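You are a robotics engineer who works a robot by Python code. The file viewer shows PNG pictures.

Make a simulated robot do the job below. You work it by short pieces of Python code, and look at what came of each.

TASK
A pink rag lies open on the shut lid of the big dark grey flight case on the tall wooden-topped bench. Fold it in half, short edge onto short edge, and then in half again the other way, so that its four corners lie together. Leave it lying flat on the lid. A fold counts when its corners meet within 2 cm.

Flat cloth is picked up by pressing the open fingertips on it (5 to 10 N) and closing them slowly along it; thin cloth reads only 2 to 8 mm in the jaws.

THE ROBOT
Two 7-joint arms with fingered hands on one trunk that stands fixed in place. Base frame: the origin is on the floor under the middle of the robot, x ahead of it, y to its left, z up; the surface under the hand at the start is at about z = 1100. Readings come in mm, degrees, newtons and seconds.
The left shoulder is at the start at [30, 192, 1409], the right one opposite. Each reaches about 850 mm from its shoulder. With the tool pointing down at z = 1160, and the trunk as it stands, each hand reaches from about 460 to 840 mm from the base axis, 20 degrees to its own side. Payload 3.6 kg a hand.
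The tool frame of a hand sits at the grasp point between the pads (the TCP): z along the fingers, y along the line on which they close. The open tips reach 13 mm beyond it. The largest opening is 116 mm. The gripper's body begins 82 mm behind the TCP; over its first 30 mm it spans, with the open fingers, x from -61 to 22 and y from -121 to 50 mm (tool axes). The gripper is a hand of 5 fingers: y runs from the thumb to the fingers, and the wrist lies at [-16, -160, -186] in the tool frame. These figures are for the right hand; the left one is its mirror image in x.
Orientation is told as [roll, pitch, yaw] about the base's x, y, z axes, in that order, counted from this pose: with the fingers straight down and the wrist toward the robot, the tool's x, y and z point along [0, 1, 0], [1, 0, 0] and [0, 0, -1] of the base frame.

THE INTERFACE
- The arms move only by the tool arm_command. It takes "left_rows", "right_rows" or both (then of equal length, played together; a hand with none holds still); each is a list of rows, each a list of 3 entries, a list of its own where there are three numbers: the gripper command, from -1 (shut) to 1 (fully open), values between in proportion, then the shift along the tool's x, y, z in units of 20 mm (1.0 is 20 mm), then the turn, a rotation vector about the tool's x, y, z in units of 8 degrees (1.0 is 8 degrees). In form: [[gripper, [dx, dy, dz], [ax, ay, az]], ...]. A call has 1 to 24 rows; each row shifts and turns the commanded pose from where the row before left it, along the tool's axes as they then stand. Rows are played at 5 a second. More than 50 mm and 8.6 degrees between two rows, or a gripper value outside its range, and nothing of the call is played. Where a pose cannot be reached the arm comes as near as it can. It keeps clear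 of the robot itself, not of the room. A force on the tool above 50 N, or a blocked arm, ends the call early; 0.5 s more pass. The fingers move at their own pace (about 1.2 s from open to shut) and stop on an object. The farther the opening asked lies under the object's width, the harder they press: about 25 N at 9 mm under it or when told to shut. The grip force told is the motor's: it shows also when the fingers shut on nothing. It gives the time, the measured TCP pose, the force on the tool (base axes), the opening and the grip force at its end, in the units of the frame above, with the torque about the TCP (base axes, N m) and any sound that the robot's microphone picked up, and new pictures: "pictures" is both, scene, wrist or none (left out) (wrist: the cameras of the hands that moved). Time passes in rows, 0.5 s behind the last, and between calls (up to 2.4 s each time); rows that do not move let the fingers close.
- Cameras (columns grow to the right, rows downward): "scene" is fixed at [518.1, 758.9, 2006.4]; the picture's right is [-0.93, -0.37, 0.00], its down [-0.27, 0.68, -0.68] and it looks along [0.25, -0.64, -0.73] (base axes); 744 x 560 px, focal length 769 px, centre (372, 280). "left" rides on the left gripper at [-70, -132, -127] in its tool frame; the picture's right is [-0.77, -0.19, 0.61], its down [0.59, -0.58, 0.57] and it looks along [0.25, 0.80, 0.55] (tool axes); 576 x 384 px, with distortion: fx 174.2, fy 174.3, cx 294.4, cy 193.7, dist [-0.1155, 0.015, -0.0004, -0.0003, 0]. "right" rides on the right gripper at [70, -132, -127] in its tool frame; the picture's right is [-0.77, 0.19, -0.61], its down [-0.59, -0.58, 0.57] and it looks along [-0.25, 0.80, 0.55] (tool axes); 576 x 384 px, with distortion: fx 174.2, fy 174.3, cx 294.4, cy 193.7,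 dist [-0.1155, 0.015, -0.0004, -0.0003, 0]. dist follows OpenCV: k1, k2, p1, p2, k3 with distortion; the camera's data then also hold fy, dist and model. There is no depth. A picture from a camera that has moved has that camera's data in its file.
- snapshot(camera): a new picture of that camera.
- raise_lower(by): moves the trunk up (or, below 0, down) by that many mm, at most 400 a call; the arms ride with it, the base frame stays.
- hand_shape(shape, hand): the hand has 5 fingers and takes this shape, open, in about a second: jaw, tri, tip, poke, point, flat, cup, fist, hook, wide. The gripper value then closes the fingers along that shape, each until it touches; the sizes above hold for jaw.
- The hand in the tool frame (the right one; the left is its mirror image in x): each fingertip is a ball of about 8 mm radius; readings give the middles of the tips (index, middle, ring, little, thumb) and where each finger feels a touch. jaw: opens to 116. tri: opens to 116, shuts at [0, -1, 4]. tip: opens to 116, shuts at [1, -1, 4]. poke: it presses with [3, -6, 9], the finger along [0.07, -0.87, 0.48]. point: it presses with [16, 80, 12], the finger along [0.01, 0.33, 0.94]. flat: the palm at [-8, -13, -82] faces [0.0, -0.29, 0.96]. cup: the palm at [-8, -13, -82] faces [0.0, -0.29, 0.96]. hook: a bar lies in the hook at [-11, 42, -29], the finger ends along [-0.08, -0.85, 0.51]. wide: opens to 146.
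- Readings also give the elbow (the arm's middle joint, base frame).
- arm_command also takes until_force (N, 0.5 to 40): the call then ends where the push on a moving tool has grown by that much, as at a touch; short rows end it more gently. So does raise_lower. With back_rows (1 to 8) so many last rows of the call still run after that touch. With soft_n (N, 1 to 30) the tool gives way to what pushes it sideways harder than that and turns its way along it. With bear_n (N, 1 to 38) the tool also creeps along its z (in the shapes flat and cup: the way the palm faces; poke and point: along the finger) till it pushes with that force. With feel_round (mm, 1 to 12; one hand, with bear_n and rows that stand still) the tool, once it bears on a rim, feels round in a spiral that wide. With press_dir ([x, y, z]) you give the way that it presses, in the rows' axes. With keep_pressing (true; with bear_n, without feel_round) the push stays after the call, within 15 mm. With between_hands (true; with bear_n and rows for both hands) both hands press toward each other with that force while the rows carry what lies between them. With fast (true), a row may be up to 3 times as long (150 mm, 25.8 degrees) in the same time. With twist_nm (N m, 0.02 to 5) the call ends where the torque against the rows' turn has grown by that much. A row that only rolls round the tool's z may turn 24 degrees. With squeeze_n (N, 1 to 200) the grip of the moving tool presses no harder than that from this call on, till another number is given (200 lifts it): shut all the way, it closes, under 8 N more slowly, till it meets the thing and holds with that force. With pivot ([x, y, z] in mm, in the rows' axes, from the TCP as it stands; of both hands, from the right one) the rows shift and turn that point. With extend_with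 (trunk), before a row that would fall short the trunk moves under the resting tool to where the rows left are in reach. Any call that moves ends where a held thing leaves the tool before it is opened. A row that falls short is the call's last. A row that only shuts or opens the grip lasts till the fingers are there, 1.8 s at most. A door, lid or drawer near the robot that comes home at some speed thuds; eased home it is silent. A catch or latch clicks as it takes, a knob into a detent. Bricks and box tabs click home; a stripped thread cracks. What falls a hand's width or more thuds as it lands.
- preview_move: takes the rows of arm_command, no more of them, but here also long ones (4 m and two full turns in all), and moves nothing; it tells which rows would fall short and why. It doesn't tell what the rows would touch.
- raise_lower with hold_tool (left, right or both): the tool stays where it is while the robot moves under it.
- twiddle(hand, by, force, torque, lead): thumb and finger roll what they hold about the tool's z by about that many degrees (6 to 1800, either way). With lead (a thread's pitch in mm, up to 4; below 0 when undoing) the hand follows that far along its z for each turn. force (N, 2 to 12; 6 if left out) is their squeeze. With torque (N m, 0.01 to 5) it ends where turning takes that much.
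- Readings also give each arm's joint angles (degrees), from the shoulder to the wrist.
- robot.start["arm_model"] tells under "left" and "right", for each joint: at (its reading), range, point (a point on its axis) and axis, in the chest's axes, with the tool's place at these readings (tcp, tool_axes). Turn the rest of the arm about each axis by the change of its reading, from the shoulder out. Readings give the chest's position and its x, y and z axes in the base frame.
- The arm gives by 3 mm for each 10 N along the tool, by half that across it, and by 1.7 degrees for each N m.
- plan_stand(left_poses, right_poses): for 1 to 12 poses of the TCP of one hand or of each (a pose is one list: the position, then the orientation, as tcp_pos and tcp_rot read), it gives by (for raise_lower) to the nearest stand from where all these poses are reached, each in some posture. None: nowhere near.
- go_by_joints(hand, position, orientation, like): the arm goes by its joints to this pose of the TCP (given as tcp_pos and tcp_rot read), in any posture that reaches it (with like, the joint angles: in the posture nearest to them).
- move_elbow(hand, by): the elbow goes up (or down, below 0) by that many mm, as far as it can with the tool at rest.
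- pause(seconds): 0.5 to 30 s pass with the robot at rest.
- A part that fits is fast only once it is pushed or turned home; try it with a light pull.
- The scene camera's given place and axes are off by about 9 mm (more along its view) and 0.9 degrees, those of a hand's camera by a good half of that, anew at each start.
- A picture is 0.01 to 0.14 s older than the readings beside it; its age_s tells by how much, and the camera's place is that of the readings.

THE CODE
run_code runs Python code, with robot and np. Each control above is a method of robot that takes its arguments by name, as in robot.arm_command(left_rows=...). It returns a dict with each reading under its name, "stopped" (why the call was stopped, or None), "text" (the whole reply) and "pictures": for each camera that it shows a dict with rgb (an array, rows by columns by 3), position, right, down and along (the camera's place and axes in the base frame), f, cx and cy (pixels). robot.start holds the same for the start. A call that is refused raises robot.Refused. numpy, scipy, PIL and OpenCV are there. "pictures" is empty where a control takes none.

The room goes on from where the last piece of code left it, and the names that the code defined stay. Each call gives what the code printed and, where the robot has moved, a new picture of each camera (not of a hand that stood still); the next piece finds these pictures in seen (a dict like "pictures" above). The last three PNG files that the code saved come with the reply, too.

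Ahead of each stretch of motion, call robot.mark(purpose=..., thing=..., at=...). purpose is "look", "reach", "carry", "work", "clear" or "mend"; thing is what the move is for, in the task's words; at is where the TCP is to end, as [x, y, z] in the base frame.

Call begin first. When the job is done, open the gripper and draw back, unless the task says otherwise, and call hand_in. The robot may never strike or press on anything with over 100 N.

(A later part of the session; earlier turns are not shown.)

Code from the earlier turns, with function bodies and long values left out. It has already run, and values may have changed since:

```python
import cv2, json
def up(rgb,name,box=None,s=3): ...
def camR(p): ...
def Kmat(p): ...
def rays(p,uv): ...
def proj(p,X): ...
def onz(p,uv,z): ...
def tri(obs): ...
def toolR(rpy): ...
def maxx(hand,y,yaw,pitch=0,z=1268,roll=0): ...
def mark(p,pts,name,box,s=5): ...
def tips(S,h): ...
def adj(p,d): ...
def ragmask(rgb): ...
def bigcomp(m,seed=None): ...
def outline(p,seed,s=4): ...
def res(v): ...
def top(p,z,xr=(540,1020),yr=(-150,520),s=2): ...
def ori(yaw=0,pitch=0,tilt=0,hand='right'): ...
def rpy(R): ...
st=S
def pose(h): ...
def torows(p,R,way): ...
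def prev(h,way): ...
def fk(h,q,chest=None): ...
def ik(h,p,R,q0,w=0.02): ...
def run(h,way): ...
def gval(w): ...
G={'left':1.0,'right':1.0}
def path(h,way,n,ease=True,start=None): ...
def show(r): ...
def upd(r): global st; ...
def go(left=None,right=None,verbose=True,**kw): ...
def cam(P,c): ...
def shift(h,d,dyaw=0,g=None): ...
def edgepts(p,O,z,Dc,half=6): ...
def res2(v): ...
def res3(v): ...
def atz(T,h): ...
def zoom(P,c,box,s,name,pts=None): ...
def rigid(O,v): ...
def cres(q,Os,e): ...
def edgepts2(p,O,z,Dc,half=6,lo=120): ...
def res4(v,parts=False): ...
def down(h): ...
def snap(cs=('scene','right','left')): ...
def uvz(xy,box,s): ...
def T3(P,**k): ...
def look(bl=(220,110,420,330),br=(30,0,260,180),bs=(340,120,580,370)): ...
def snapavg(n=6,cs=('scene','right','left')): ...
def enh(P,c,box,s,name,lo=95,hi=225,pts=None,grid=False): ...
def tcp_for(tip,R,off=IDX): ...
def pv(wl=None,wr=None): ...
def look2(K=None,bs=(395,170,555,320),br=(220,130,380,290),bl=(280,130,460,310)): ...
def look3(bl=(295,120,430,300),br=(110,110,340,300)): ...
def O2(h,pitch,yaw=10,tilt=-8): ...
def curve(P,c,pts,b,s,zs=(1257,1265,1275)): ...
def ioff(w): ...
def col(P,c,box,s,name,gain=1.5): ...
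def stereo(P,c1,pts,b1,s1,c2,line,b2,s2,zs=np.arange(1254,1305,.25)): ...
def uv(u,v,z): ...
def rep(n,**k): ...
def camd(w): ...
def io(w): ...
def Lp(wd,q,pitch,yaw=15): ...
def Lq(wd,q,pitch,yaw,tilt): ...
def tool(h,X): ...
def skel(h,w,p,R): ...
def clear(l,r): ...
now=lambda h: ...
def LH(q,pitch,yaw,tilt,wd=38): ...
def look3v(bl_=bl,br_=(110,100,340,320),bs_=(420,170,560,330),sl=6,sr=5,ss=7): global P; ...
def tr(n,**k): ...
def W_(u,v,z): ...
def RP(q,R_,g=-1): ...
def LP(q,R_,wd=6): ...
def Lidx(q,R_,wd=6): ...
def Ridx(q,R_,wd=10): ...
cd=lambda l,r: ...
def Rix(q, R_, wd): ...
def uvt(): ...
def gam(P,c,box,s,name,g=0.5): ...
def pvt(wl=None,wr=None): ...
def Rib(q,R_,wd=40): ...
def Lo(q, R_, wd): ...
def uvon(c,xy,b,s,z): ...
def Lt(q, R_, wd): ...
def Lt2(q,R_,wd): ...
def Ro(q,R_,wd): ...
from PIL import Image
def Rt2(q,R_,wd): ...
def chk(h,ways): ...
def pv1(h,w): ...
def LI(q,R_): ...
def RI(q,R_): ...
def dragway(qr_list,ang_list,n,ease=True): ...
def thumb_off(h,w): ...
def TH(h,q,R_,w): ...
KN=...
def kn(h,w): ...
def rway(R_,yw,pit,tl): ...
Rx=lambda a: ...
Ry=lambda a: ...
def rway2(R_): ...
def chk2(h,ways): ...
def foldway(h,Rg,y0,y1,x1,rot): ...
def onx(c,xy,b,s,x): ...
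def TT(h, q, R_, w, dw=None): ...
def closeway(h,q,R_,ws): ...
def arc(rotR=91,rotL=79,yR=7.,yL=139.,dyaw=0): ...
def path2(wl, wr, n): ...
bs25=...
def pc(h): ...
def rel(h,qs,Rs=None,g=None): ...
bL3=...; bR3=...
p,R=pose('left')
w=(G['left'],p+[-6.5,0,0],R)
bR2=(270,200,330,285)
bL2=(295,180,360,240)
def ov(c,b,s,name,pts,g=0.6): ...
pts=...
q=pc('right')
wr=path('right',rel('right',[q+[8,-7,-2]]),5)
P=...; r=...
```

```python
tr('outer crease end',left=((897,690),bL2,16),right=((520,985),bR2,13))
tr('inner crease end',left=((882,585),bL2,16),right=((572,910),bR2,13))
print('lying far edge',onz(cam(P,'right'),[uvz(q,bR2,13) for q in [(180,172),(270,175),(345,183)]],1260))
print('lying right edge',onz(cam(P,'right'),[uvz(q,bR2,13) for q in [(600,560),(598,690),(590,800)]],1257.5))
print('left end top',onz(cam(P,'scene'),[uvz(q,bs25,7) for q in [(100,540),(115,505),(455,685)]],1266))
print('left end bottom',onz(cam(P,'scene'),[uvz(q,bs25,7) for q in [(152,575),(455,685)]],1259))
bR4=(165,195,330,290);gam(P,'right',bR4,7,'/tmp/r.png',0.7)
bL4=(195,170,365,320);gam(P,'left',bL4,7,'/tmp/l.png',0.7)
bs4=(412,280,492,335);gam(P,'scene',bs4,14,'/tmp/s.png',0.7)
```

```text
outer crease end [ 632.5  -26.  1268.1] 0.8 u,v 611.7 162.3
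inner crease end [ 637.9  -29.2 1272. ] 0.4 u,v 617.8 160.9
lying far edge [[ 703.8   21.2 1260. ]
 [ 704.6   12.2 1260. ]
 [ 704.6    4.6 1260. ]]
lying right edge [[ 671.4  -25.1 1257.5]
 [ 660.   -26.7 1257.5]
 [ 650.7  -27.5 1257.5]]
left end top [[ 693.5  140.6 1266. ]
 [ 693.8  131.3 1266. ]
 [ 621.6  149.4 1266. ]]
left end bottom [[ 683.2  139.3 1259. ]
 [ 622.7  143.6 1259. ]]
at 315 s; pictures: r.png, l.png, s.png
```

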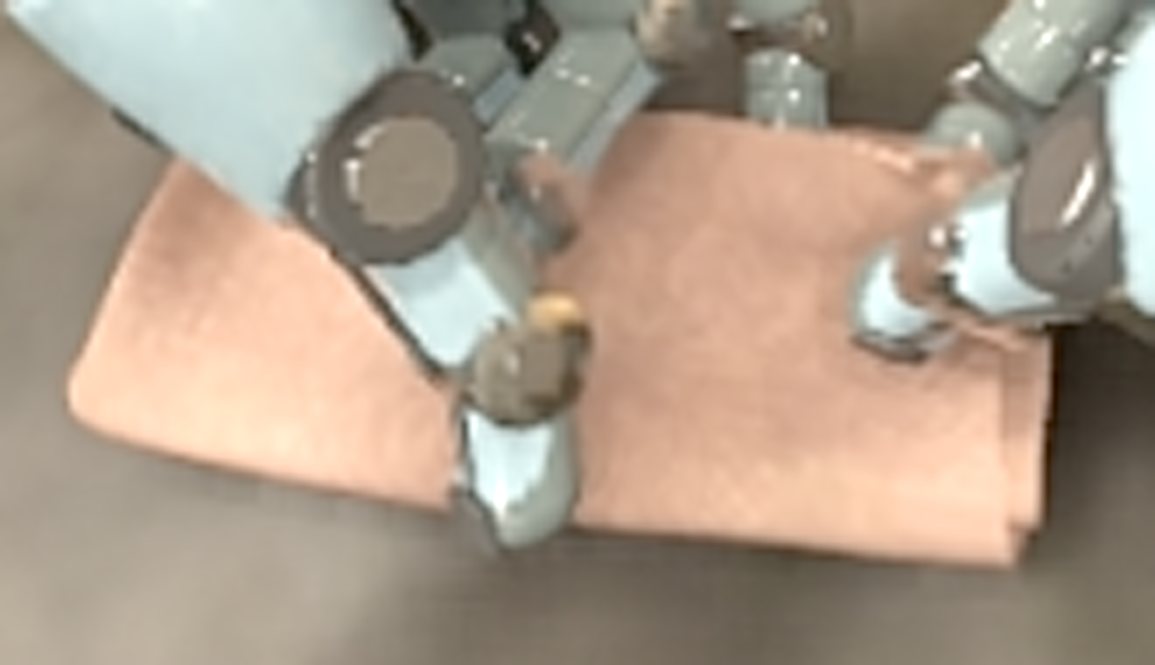

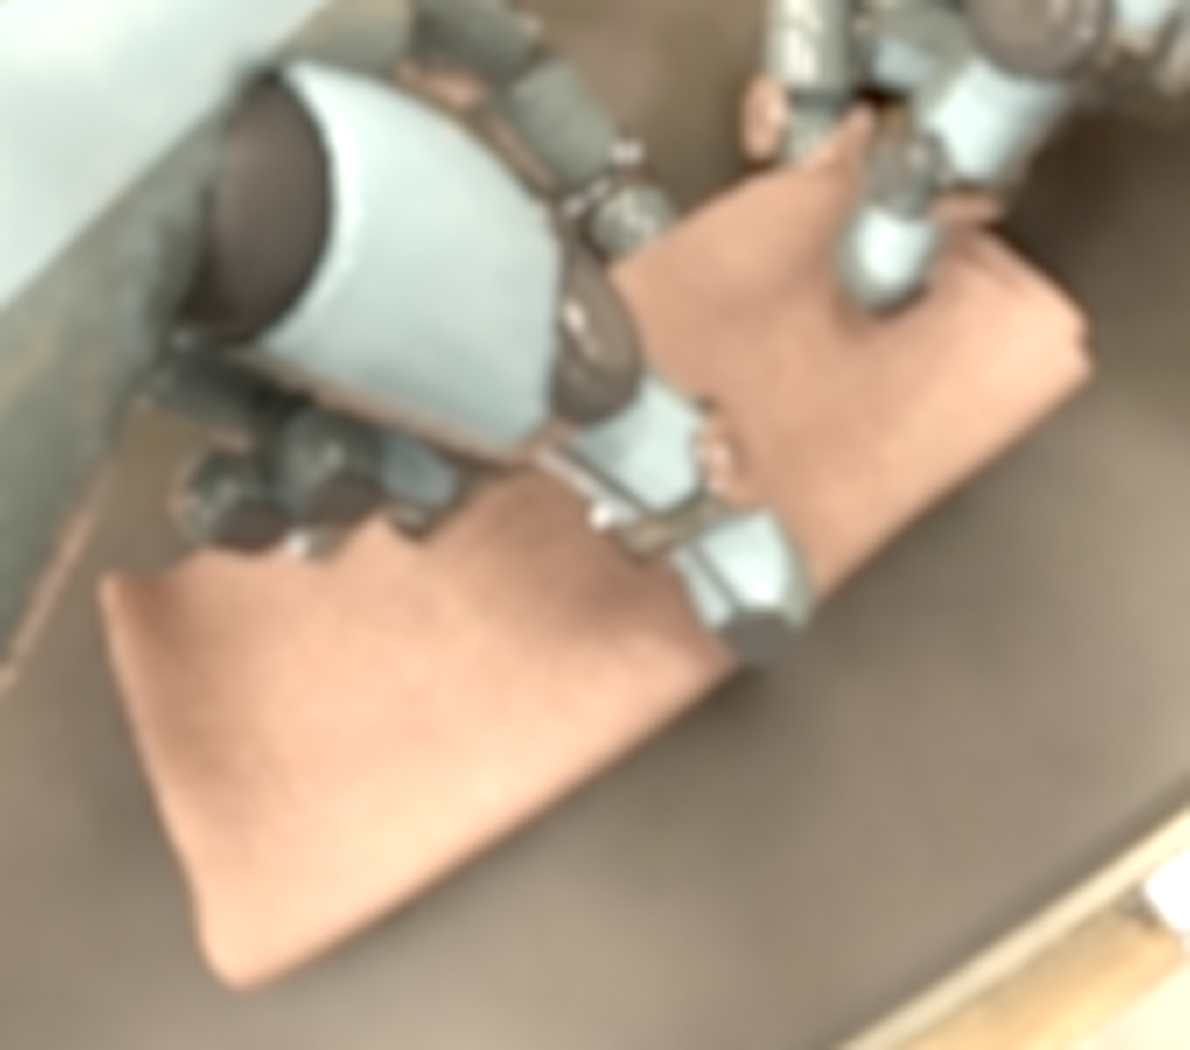

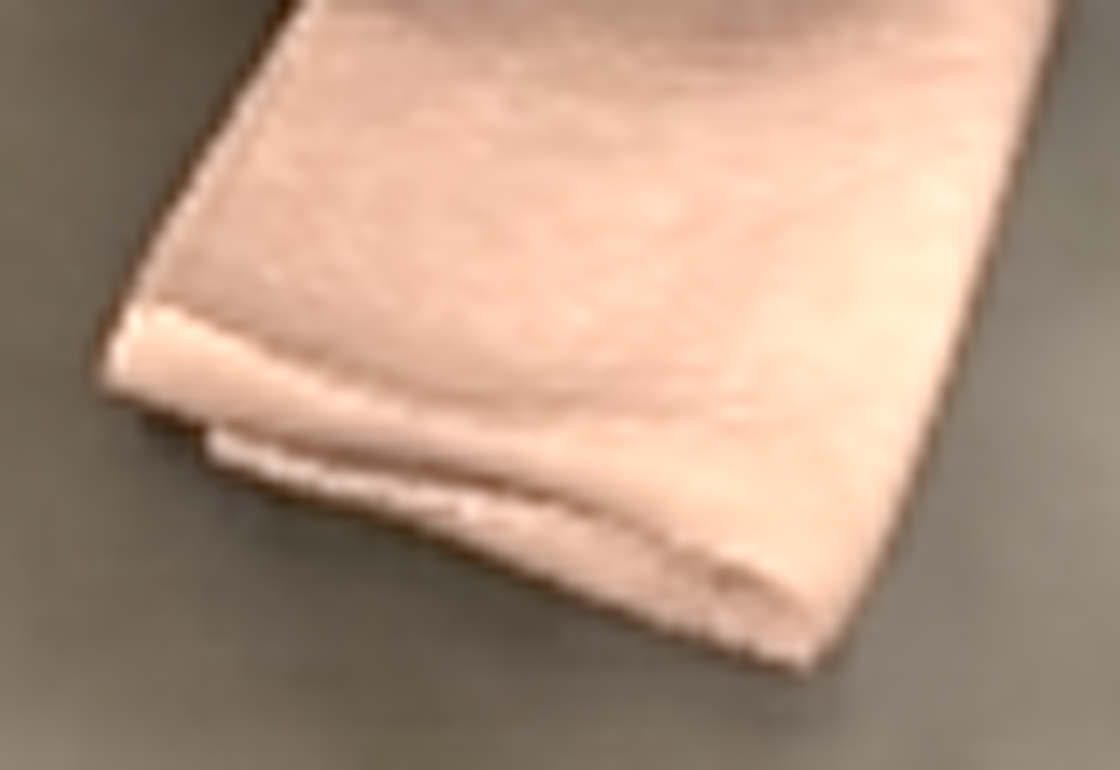

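```python
pR,RR_=pose('right');th=tips(st,'right')[4];print(th,tips(st,'right')[0])
def TR(q,R_,w):
    t=np.array([0.5,-(8.2+w/2),4.2]) if w>10 else np.array(st['right_fingertips'][4],float)
    return (gval(w),np.array(q,float)-R_@t,R_)
w1=TR(th+[1.5,0,-1],Ry(-5)@RR_,20)
b=path('right',[w1],3,ease=False)
Gs=G['right'];G['right']=gval(20)
c=path('right',[TR((682,-10,1275),Ry(-10)@RR_,22),TR((699,-11,1275.5),Ry(-10)@RR_,22),TR((708,-16,1284),Ry(-10)@RR_,24),TR((712,-24,1302),Ry(-12)@RR_,26)],10,start=w1[1:],ease=False);G['right']=Gs
wr=b+c
lnow=(G['left'],)+pose('left')
for w in wr:
    wd=max((w[0]+1)*58,9);print(round(wd,1),w[1]+w[2]@[0.5,-(8.2+wd/2),4.2],w[1]+w[2]@[0.5,7.5+wd/2,4.2],clear(lnow,w),cd(lnow,w),(((w[2]@KN.T).T+w[1])[:,2].min()-10).round())
print(chk2('right',wr)[[0,5,9,12]])
if pv(None,wr):
    robot.mark(purpose='work',thing='pink rag (lay the corners down and let go)',at=[round(float(v)) for v in wr[-1][1]])
    r=go(right=wr,verbose=False)
    P=snapavg(10)
    bR4=(200,200,340,330);col(P,'right',bR4,8,'/tmp/r.png');bL4=(265,150,375,260);col(P,'left',bL4,9,'/tmp/l.png');col(P,'scene',bs25,7,'/tmp/s.png')
    print(tips(st,'right')[[0,4]])
```

```text
[ 664.9   -7.9 1277.3] [ 680.5   -6.3 1272.9]
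9.3 [ 665.7   -7.8 1276.7] [ 689.9   -6.1 1270.4] (14, 0, 0) 98 1272.0
14.7 [ 666.1   -7.8 1276.6] [ 695.6   -5.8 1269.8] (12, 0, 0) 98 1272.0
20.0 [ 666.4   -7.9 1276.3] [ 701.4   -5.6 1269.3] (11, 0, 0) 98 1272.0
20.6 [ 669.5   -8.5 1275.9] [ 705.2   -6.2 1269.7] (11, 0, 0) 99 1273.0
21.1 [ 673.9   -9.1 1275.5] [ 710.2   -6.7 1270.1] (12, 0, 0) 100 1273.0
21.7 [ 679.1   -9.7 1275.2] [ 716.1   -7.3 1270.6] (12, 1, 0) 101 1273.0
22.0 [ 685.4  -10.2 1275.1] [ 722.8   -7.7 1270.9] (13, 1, 0) 103 1274.0
22.0 [ 694.   -10.6 1275.3] [ 731.4   -8.1 1271.1] (15, 1, 0) 105 1274.0
22.4 [ 701.2  -11.6 1276.2] [ 739.    -9.1 1272. ] (16, 0, 3) 108 1275.0
23.6 [ 706.7  -14.7 1281.6] [ 745.6  -12.2 1277.3] (19, 1, 3) 113 1280.0
24.5 [ 709.5  -17.8 1287.5] [ 749.4  -15.2 1283.4] (23, 1, 3) 116 1286.0
25.2 [ 711.4  -20.9 1294.2] [ 752.1  -18.2 1290.6] (27, 1, 3) 118 1293.0
26.0 [ 712.  -24. 1302.] [ 753.5  -21.3 1298.9] (33, 1, 3) 121 1302.0
[[  60.    16.4   -3.    69.3 -136.9   79.4 -137.2    0. ]
 [  58.1   15.9   -3.    69.5 -138.1   71.6 -141.9    0. ]
 [  63.4   16.1   -2.2   58.5 -136.3   67.4 -147.     0. ]
 [  65.    17.3   -1.4   57.8 -135.5   67.2 -148.4    0. ]]
['every row is in reach']
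stopped None; time_s 318.1; left_tcp_pos [662.3, 33.6, 1278.6]; left_tcp_rot [-22.1, 14.8, -14.5]; left_wrist_force [0.0, 0.0, 4.0]; left_gripper_width 53.7; left_grasp_force 0.0; right_tcp_pos [731.0, -27.0, 1303.9]; right_tcp_rot [43.7, 4.7, 3.7]; right_wrist_force [0.2, -0.6, -1.0]; right_gripper_width 27.6; right_grasp_force 0.1; 
[[ 752.   -21.2 1299.1]
 [ 707.8  -25.6 1303.5]]
at 318 s; pictures: scene, right, r.png, l.png, s.png
```

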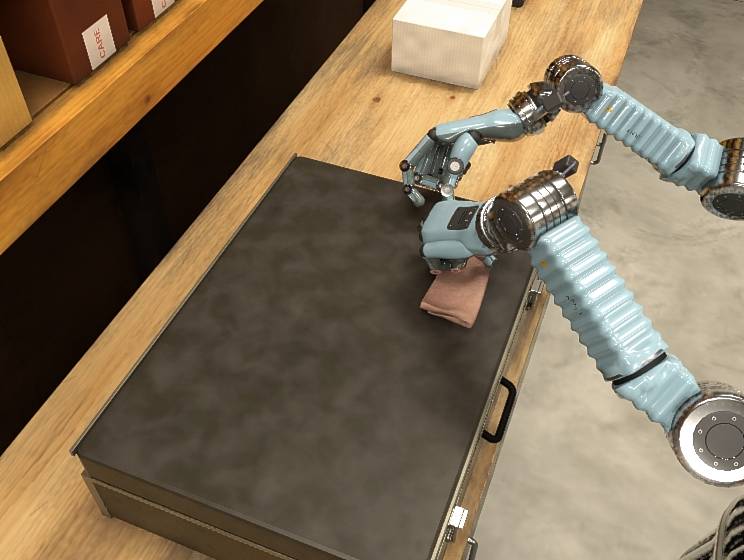

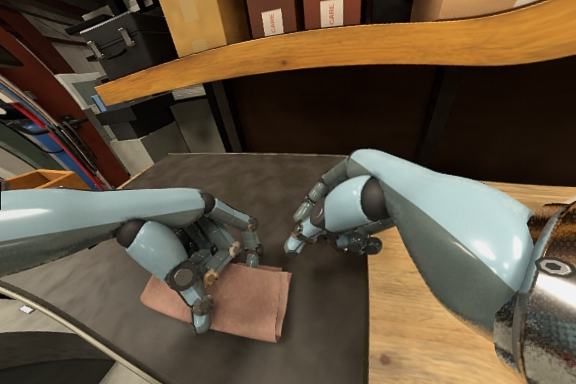

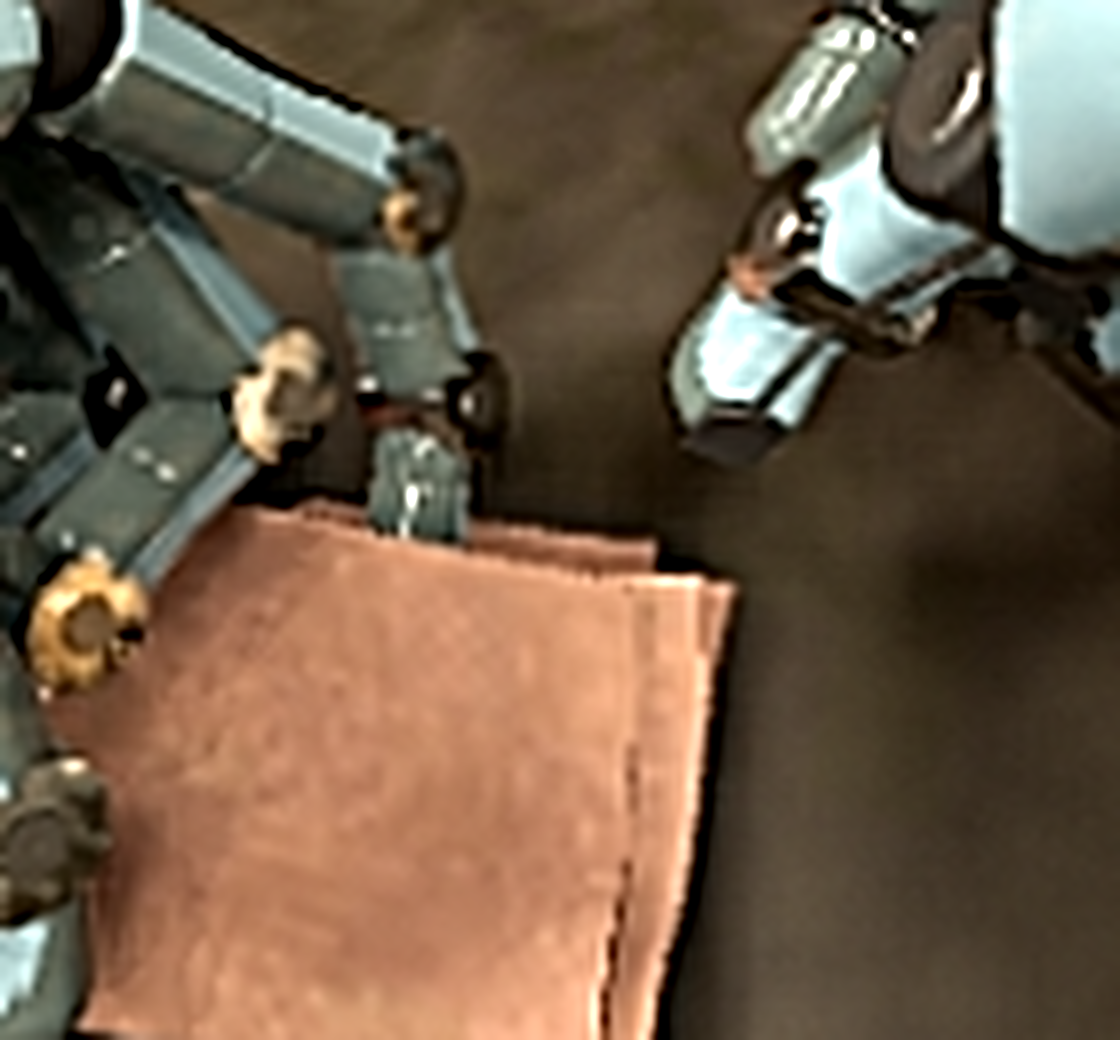

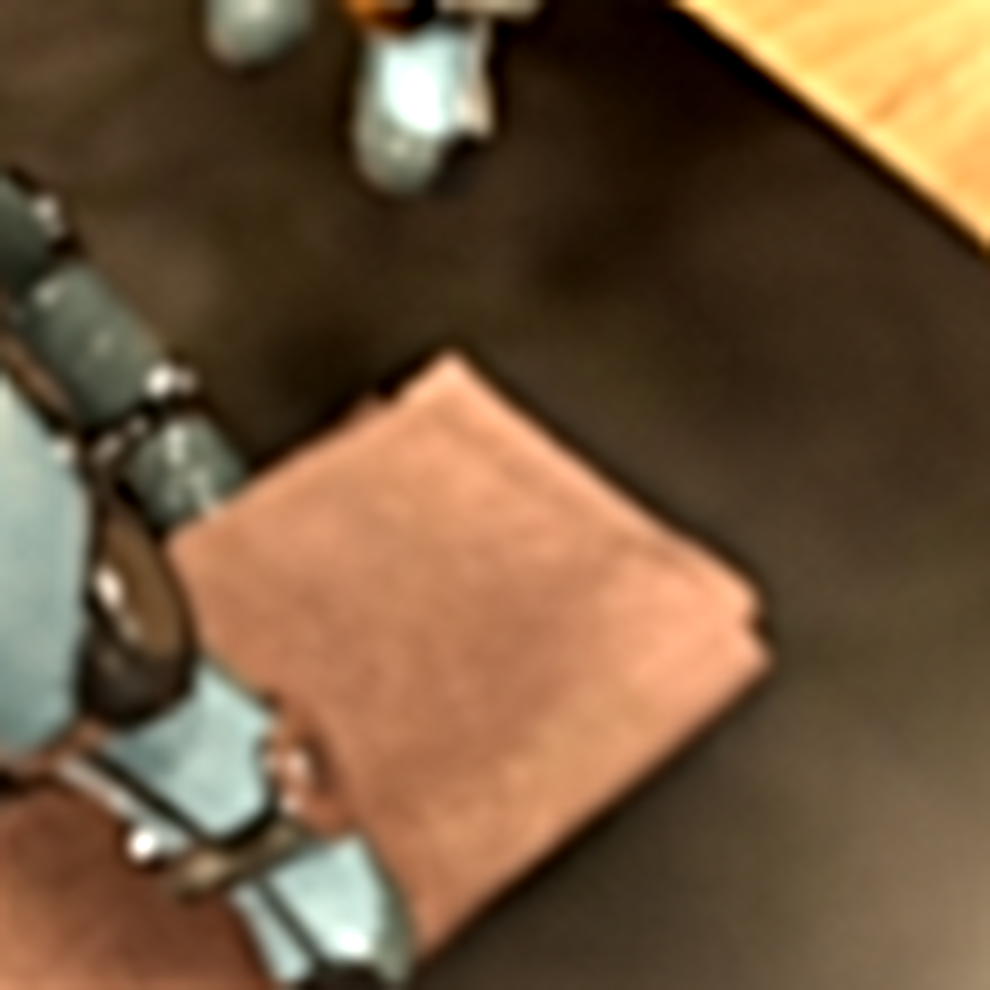

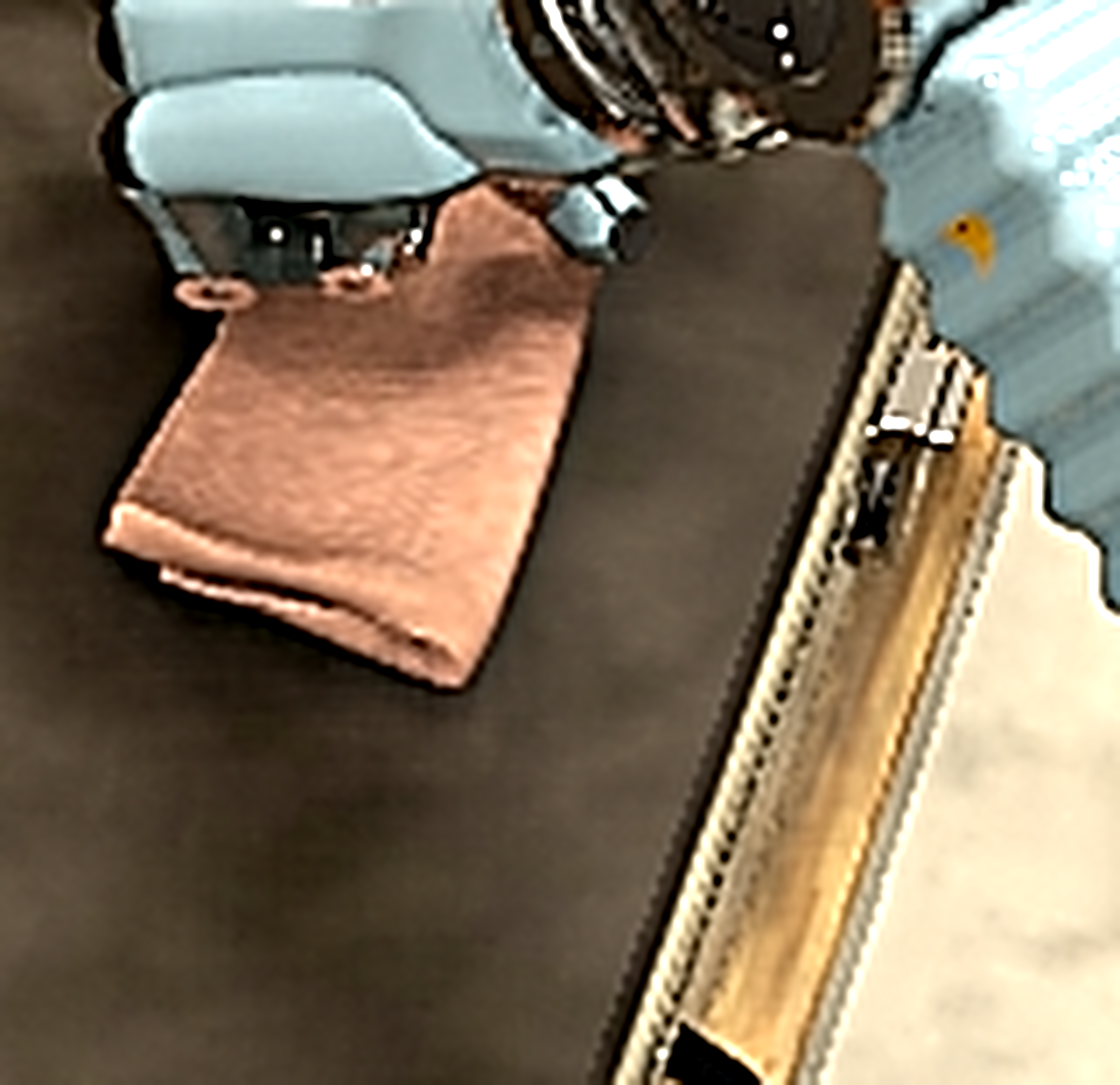

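```python
P=snapavg(12)
bR5=(265,255,305,290);gam(P,'right',bR5,26,'/tmp/r.png',0.7)
bL5=(295,180,335,215);gam(P,'left',bL5,26,'/tmp/l.png',0.7)
for n,q,z in [('A',(738,585),1257.5),('B',(657,541),1260),('I',(700,578),1268),('O',(632,583),1270)]:
    print(n,[onz(cam(P,'right'),uvz(q,bR4,8),zz)[0].round(1).tolist() for zz in (z-4,z,z+6)])
tr('I',left=((452,350),bL4,9),right=((700,578),bR4,8))
tr('O',left=((405,400),bL4,9),right=((632,583),bR4,8))
tr('B',left=((372,398),bL4,9),right=((657,541),bR4,8))
```

```text
A [[704.2, -19.1, 1253.5], [702.5, -20.0, 1257.5], [699.8, -21.4, 1263.5]]
B [[707.3, -6.0, 1256.0], [705.4, -7.2, 1260.0], [702.7, -9.1, 1266.0]]
I [[699.5, -16.1, 1264.0], [697.8, -17.1, 1268.0], [695.1, -18.8, 1274.0]]
O [[696.0, -7.5, 1266.0], [694.3, -8.8, 1270.0], [691.7, -10.7, 1276.0]]
I [ 694.9  -18.9 1274.6] 0.0 u,v 669.2 187.6
O [ 693.5   -9.4 1271.8] 0.0 u,v 665.1 196.3
B [ 704.2   -7.9 1261.9] 0.3 u,v 674.9 200.9
at 318 s; pictures: r.png, l.png
```

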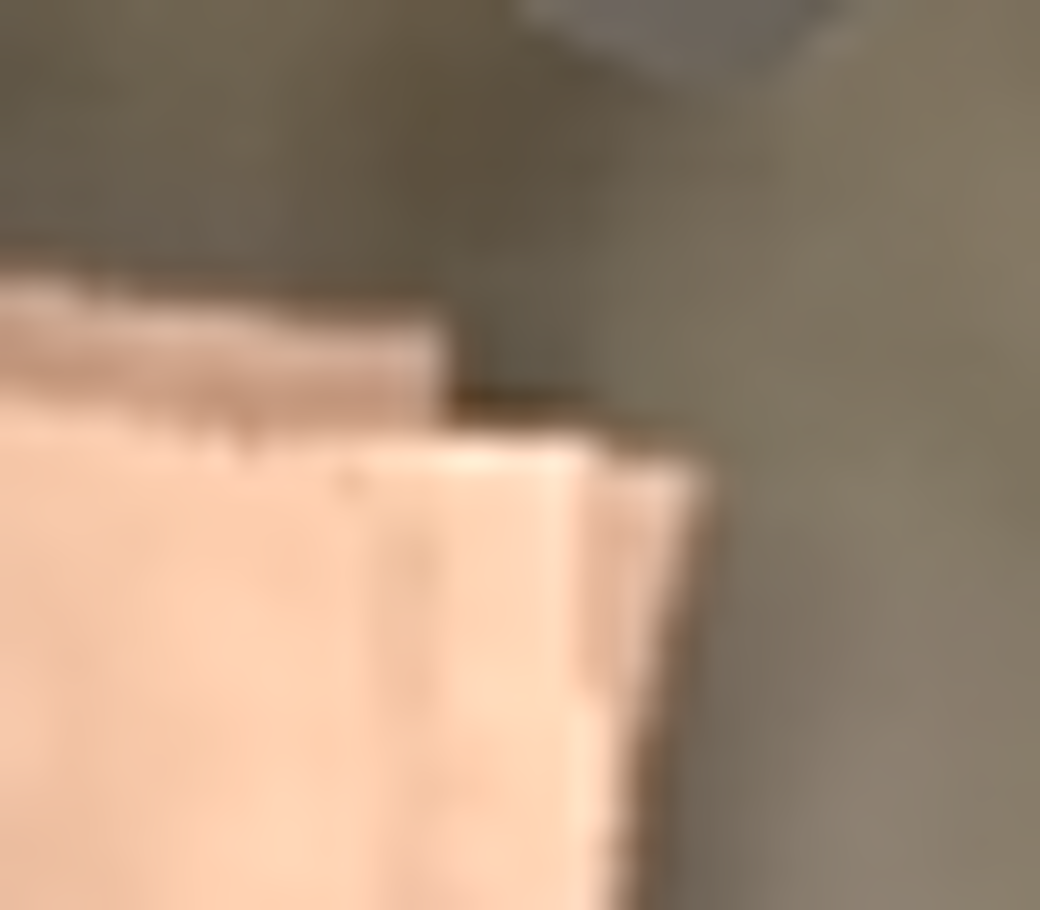

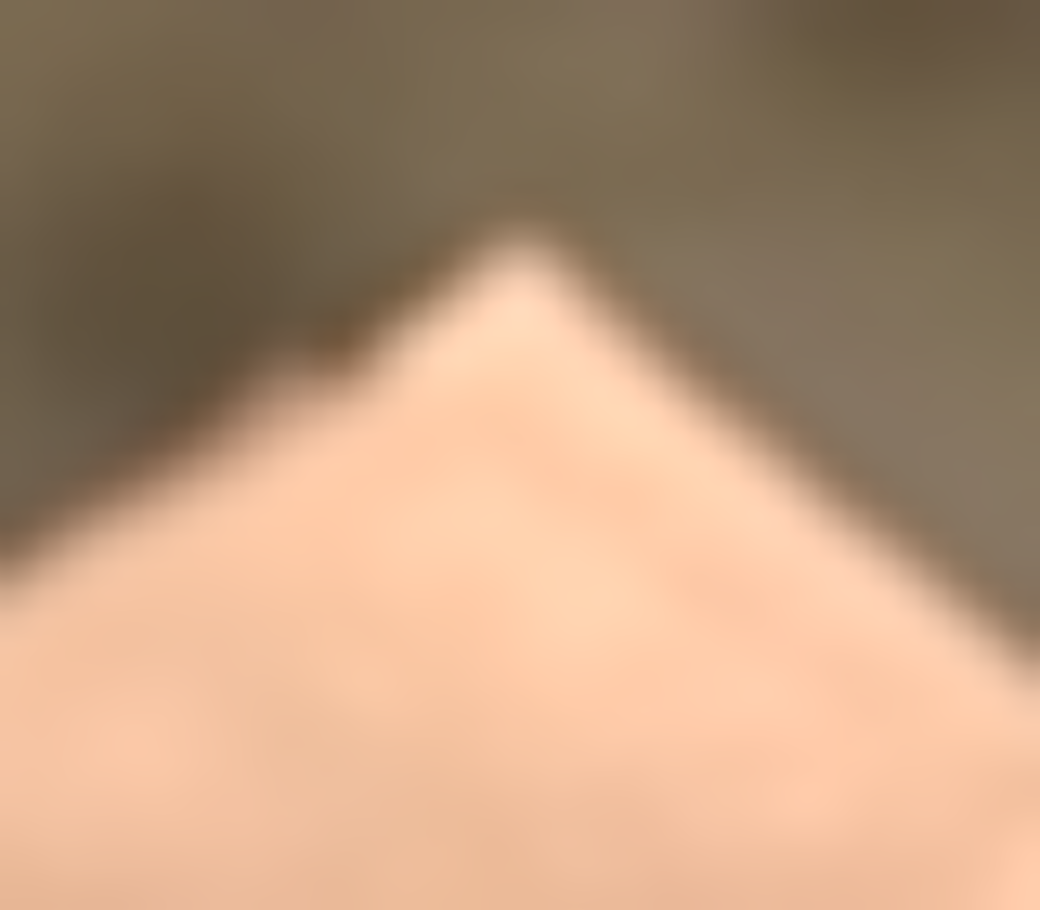

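```python
p,R=pose('left')
g=G['left']
way=[(g,p+[1.5,0,4],R),(g,p+[14,0,7.5],R),(g,p+[24,8,18],R),(g,p+[26,40,42],Ry(-4)@R)]
wl=path('left',way[:1],2,ease=False)+path('left',way[1:],8,start=way[0][1:])
if pv(wl,None):
    robot.mark(purpose='clear',thing='pink rag',at=[round(float(v)) for v in wl[-1][1]])
    r=go(left=wl,verbose=False)
    P=snapavg(10)
    bR4=(130,230,310,360);col(P,'right',bR4,6,'/tmp/r.png');bL4=(230,190,420,350);col(P,'left',bL4,6,'/tmp/l.png');col(P,'scene',bs25,7,'/tmp/s.png')
    print(tips(st,'left')[[0,4]])
```

```text
['every row is in reach']
stopped None; time_s 320.6; left_tcp_pos [686.5, 74.7, 1318.2]; left_tcp_rot [-21.1, 11.2, -14.3]; left_wrist_force [0.3, 0.4, -0.4]; left_gripper_width 53.7; left_grasp_force 0.1; right_tcp_pos [731.6, -25.9, 1305.5]; right_tcp_rot [43.7, 4.7, 3.7]; right_wrist_force [-0.3, 0.5, 0.5]; right_gripper_width 27.6; right_grasp_force 0.2; 
[[ 718.1   65.6 1306.5]
 [ 652.1   81.7 1320.9]]
at 321 s; pictures: scene, left, r.png, l.png, s.png
```

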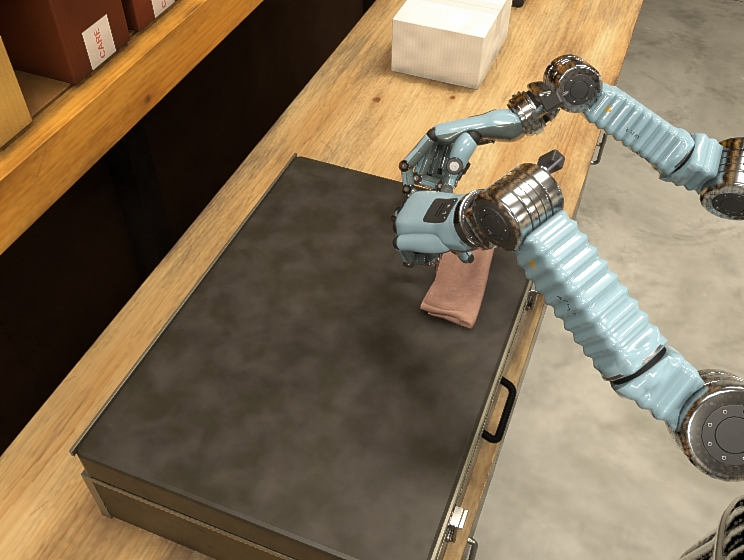

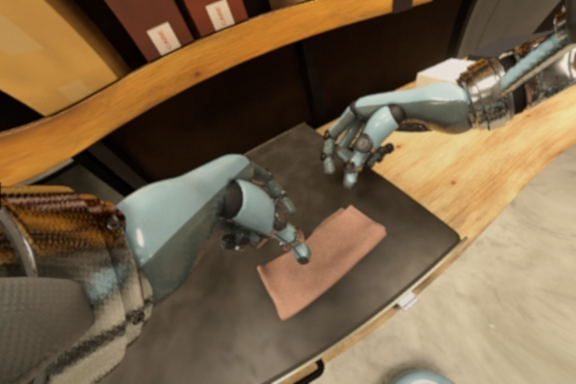

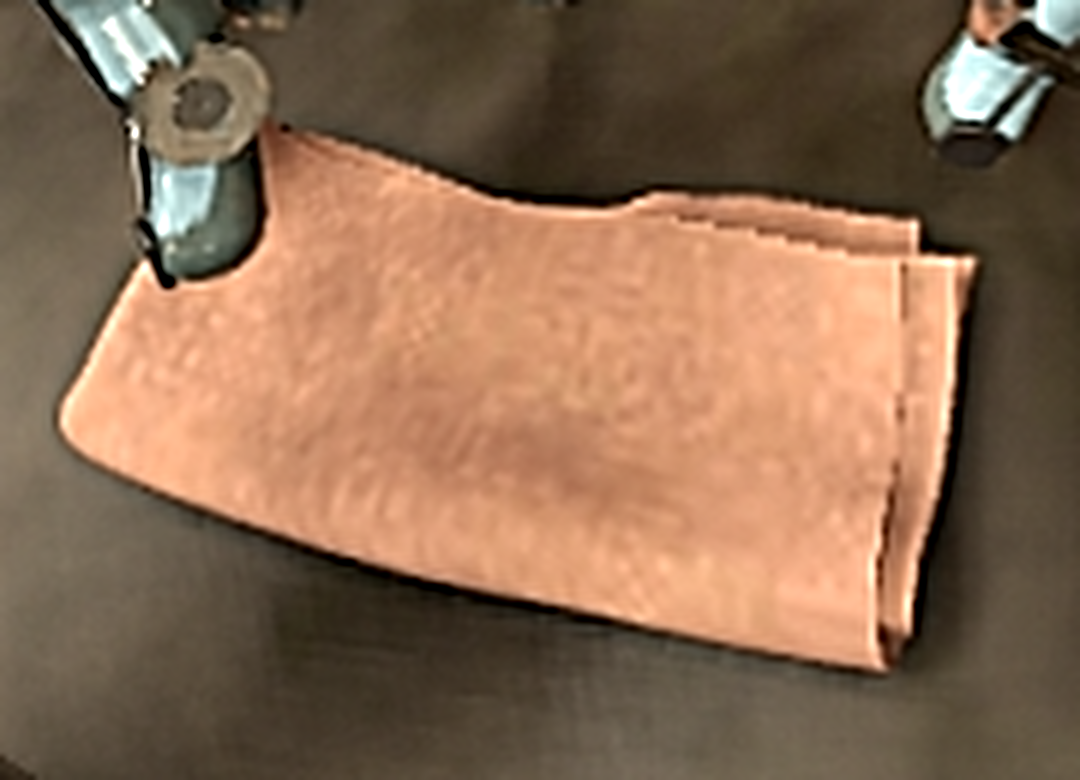

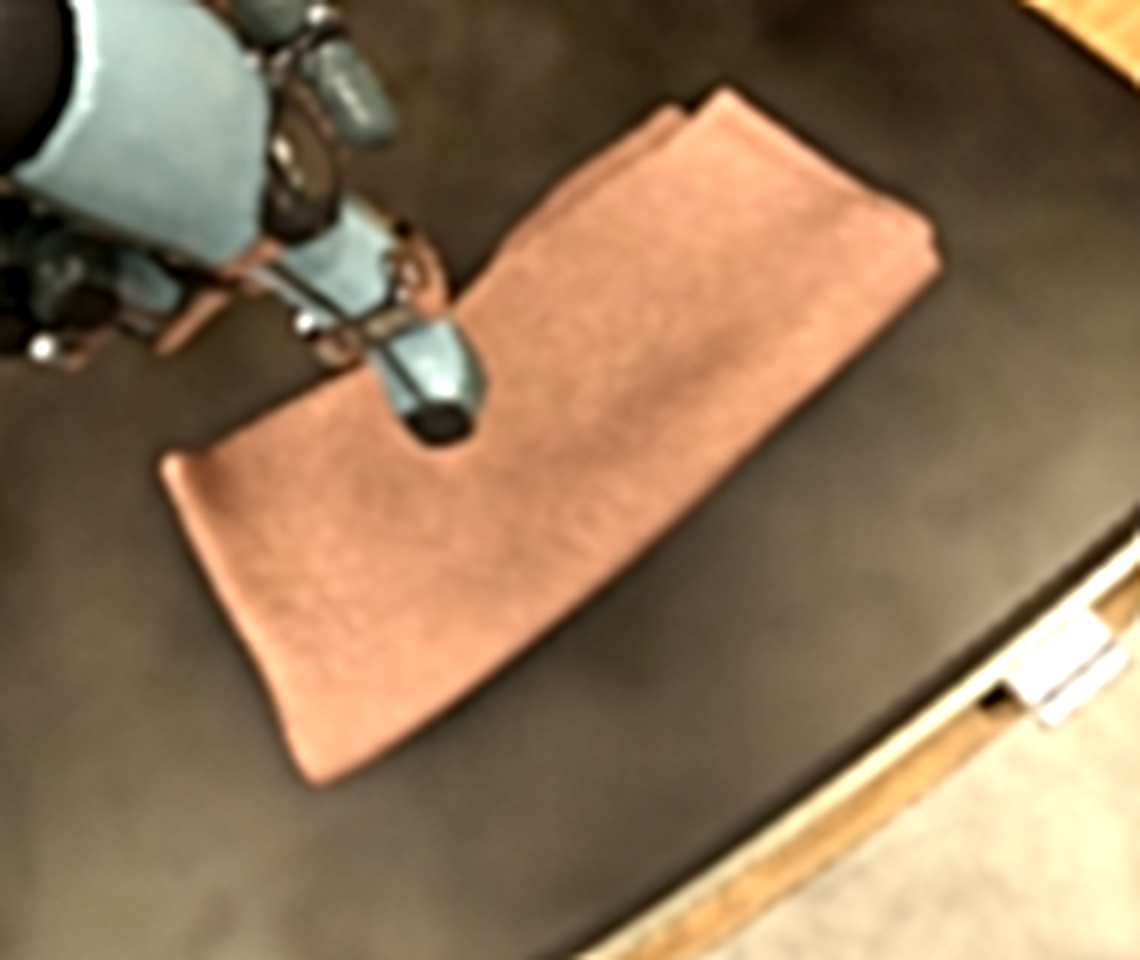

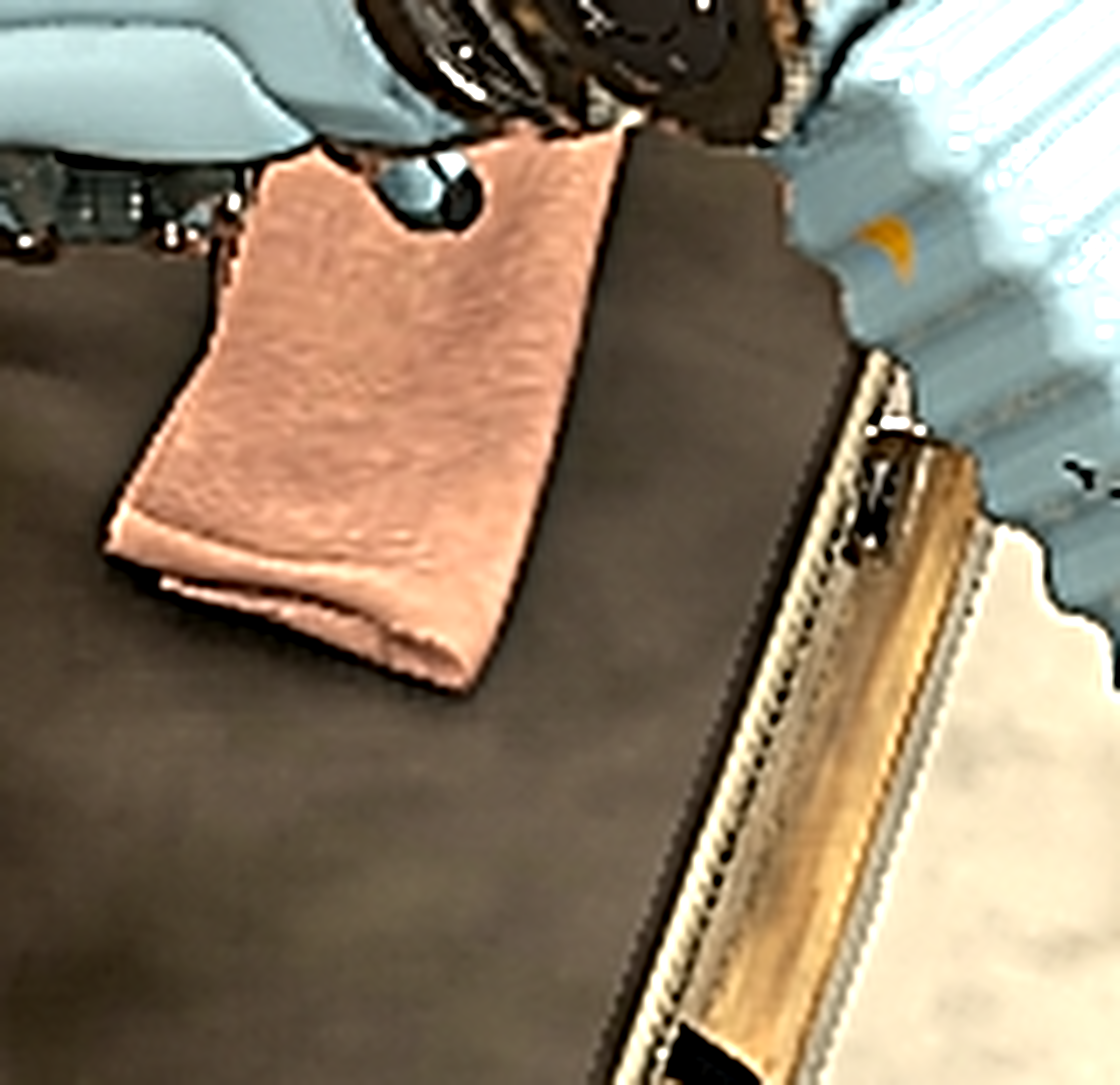

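```python
P=snapavg(12)
I=tr('I',left=((724,86),bL4,6),right=((952,258),bR4,6))
O=tr('O',left=((690,120),bL4,6),right=((902,262),bR4,6))
B=tr('B',left=((672,104),bL4,6),right=((920,220),bR4,6))
A=onz(cam(P,'right'),uvz((978,258),bR4,6),1257.5)[0];print('A',A)
C=dict(A=A,B=B,I=I,O=O)
for a in C:
    for b in C:
        if a<b: print(a,b,round(np.linalg.norm(C[a]-C[b]),1),round(np.linalg.norm((C[a]-C[b])[:2]),1))
tr('outer crease end',left=((942,265),bL4,6),right=((885,672),bR4,6))
tr('inner crease end',left=((932,228),bL4,6),right=((908,635),bR4,6))
tr('left top corner',left=((168,455),bL4,6),scene=((118,512),bs25,7))
tr('left top corner low',left=((160,470),bL4,6),scene=((104,548),bs25,7))
tr('left crease end',left=((315,785),bL4,6),scene=((470,690),bs25,7),right=((60,425),bR4,6))
bR5=(265,255,305,290);gam(P,'right',bR5,26,'/tmp/r.png',0.7)
bL5=(330,195,370,230);gam(P,'left',bL5,26,'/tmp/l.png',0.7)
bs4=(412,280,492,335);gam(P,'scene',bs4,14,'/tmp/s.png',0.7)
```

```text
I [ 696.4  -18.7 1271.3] 0.2 u,v 670.6 188.3
O [ 696.4   -8.3 1265.6] 0.5 u,v 667.5 198.2
B [ 705.1   -8.7 1263.4] 0.4 u,v 676.0 200.5
A [ 703.1  -20.1 1257.5]
A B 13.1 11.6
A I 15.4 6.8
A O 15.8 13.6
B I 15.5 13.4
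B O 9.0 8.8
I O 11.9 10.4
outer crease end [ 633.2  -26.  1268.1] 0.5 u,v 612.5 162.6
inner crease end [ 638.9  -28.6 1272.7] 0.5 u,v 618.6 161.8
left top corner [ 691.5  138.4 1273. ] 0.4 u,v 619.4 336.9
left top corner low [ 692.3  143.  1267.3] 0.4 u,v 618.9 341.5
left crease end [ 620.4  143.  1260.8] 2.5 u,v 550.1 320.2
at 321 s; pictures: r.png, l.png, s.png
```

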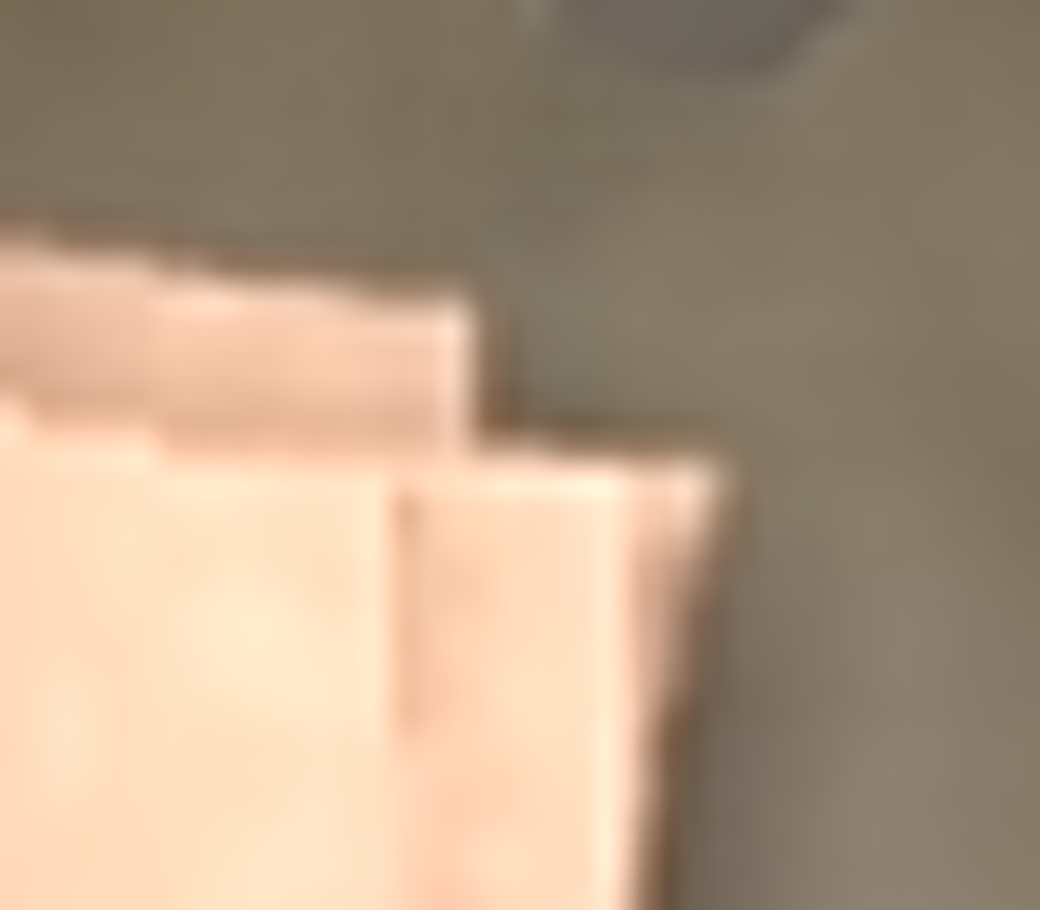

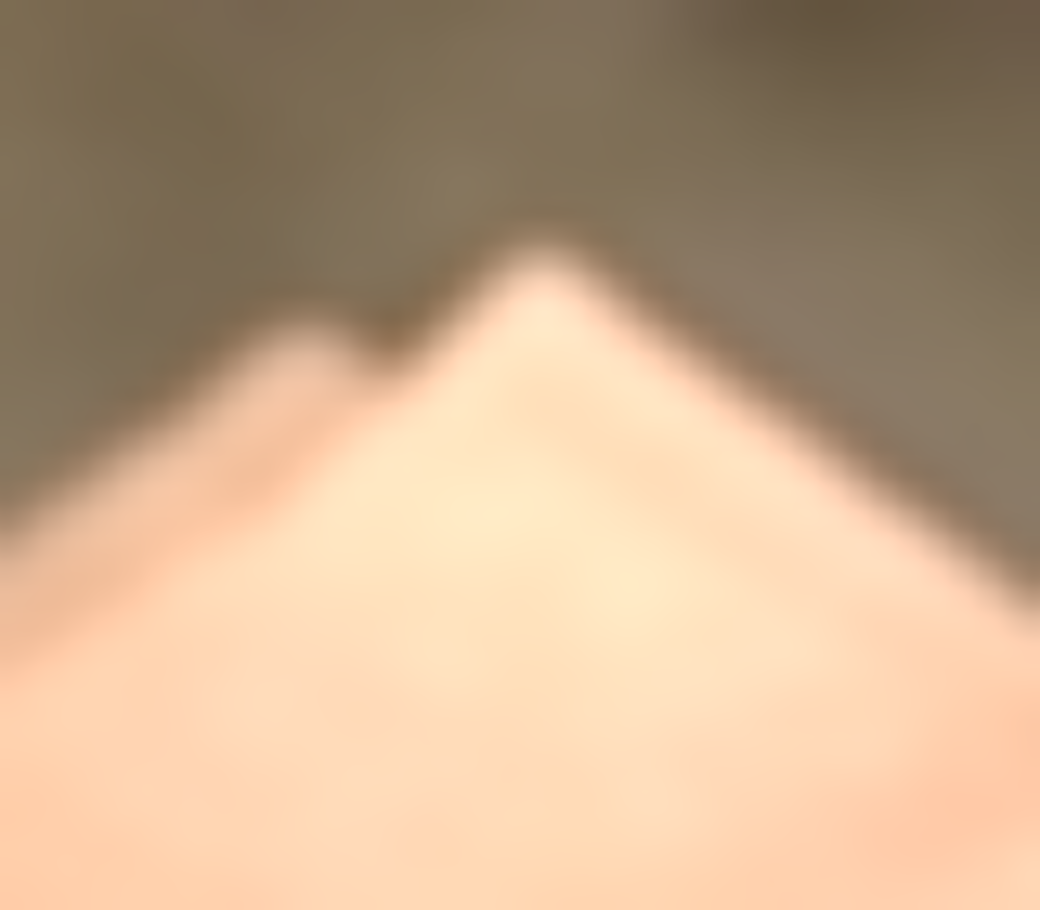

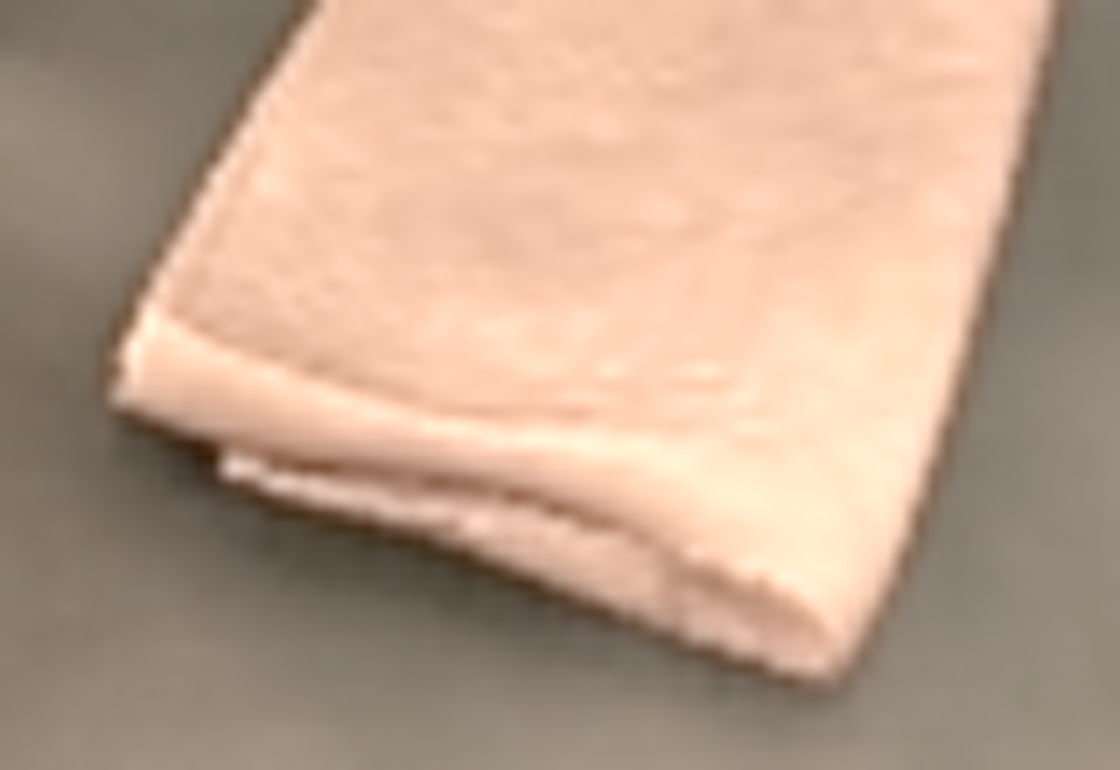

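```python
bR6=(265,285,300,350);enh(P,'right',bR6,16,'/tmp/r.png',lo=40,hi=230)
bL6=(345,198,395,248);enh(P,'left',bL6,20,'/tmp/l.png',lo=120,hi=230)
def ony(p,uv,y):
    v=rays(p,uv);t=(y-p['position'][1])/v[:,1];return p['position']+v*t[:,None]
for y in (140,144):
    print(ony(cam(P,'scene'),[uvz(q,bs4,14) for q in [(835,682),(850,640),(760,575),(690,550),(620,515),(520,485),(400,470),(220,470),(450,545),(650,625)]],y))
print(cam(P,'left')['position'],cam(P,'right')['position'])
```

```text
[[ 621.   140.  1254. ]
 [ 620.2  140.  1260.5]
 [ 629.4  140.  1265.7]
 [ 636.2  140.  1266.2]
 [ 643.1  140.  1268.1]
 [ 652.8  140.  1268.1]
 [ 664.3  140.  1265.2]
 [ 681.5  140.  1257.7]
 [ 658.7  140.  1256.9]
 [ 638.9  140.  1254.2]]
[[ 620.3  144.  1258.8]
 [ 619.5  144.  1265.2]
 [ 628.7  144.  1270.4]
 [ 635.4  144.  1271. ]
 [ 642.3  144.  1272.9]
 [ 651.9  144.  1272.9]
 [ 663.3  144.  1270. ]
 [ 680.4  144.  1262.5]
 [ 657.8  144.  1261.7]
 [ 638.1  144.  1259. ]]
[ 579.    78.5 1490.9] [ 618.9  -65.4 1449.9]
at 321 s; pictures: r.png, l.png
```

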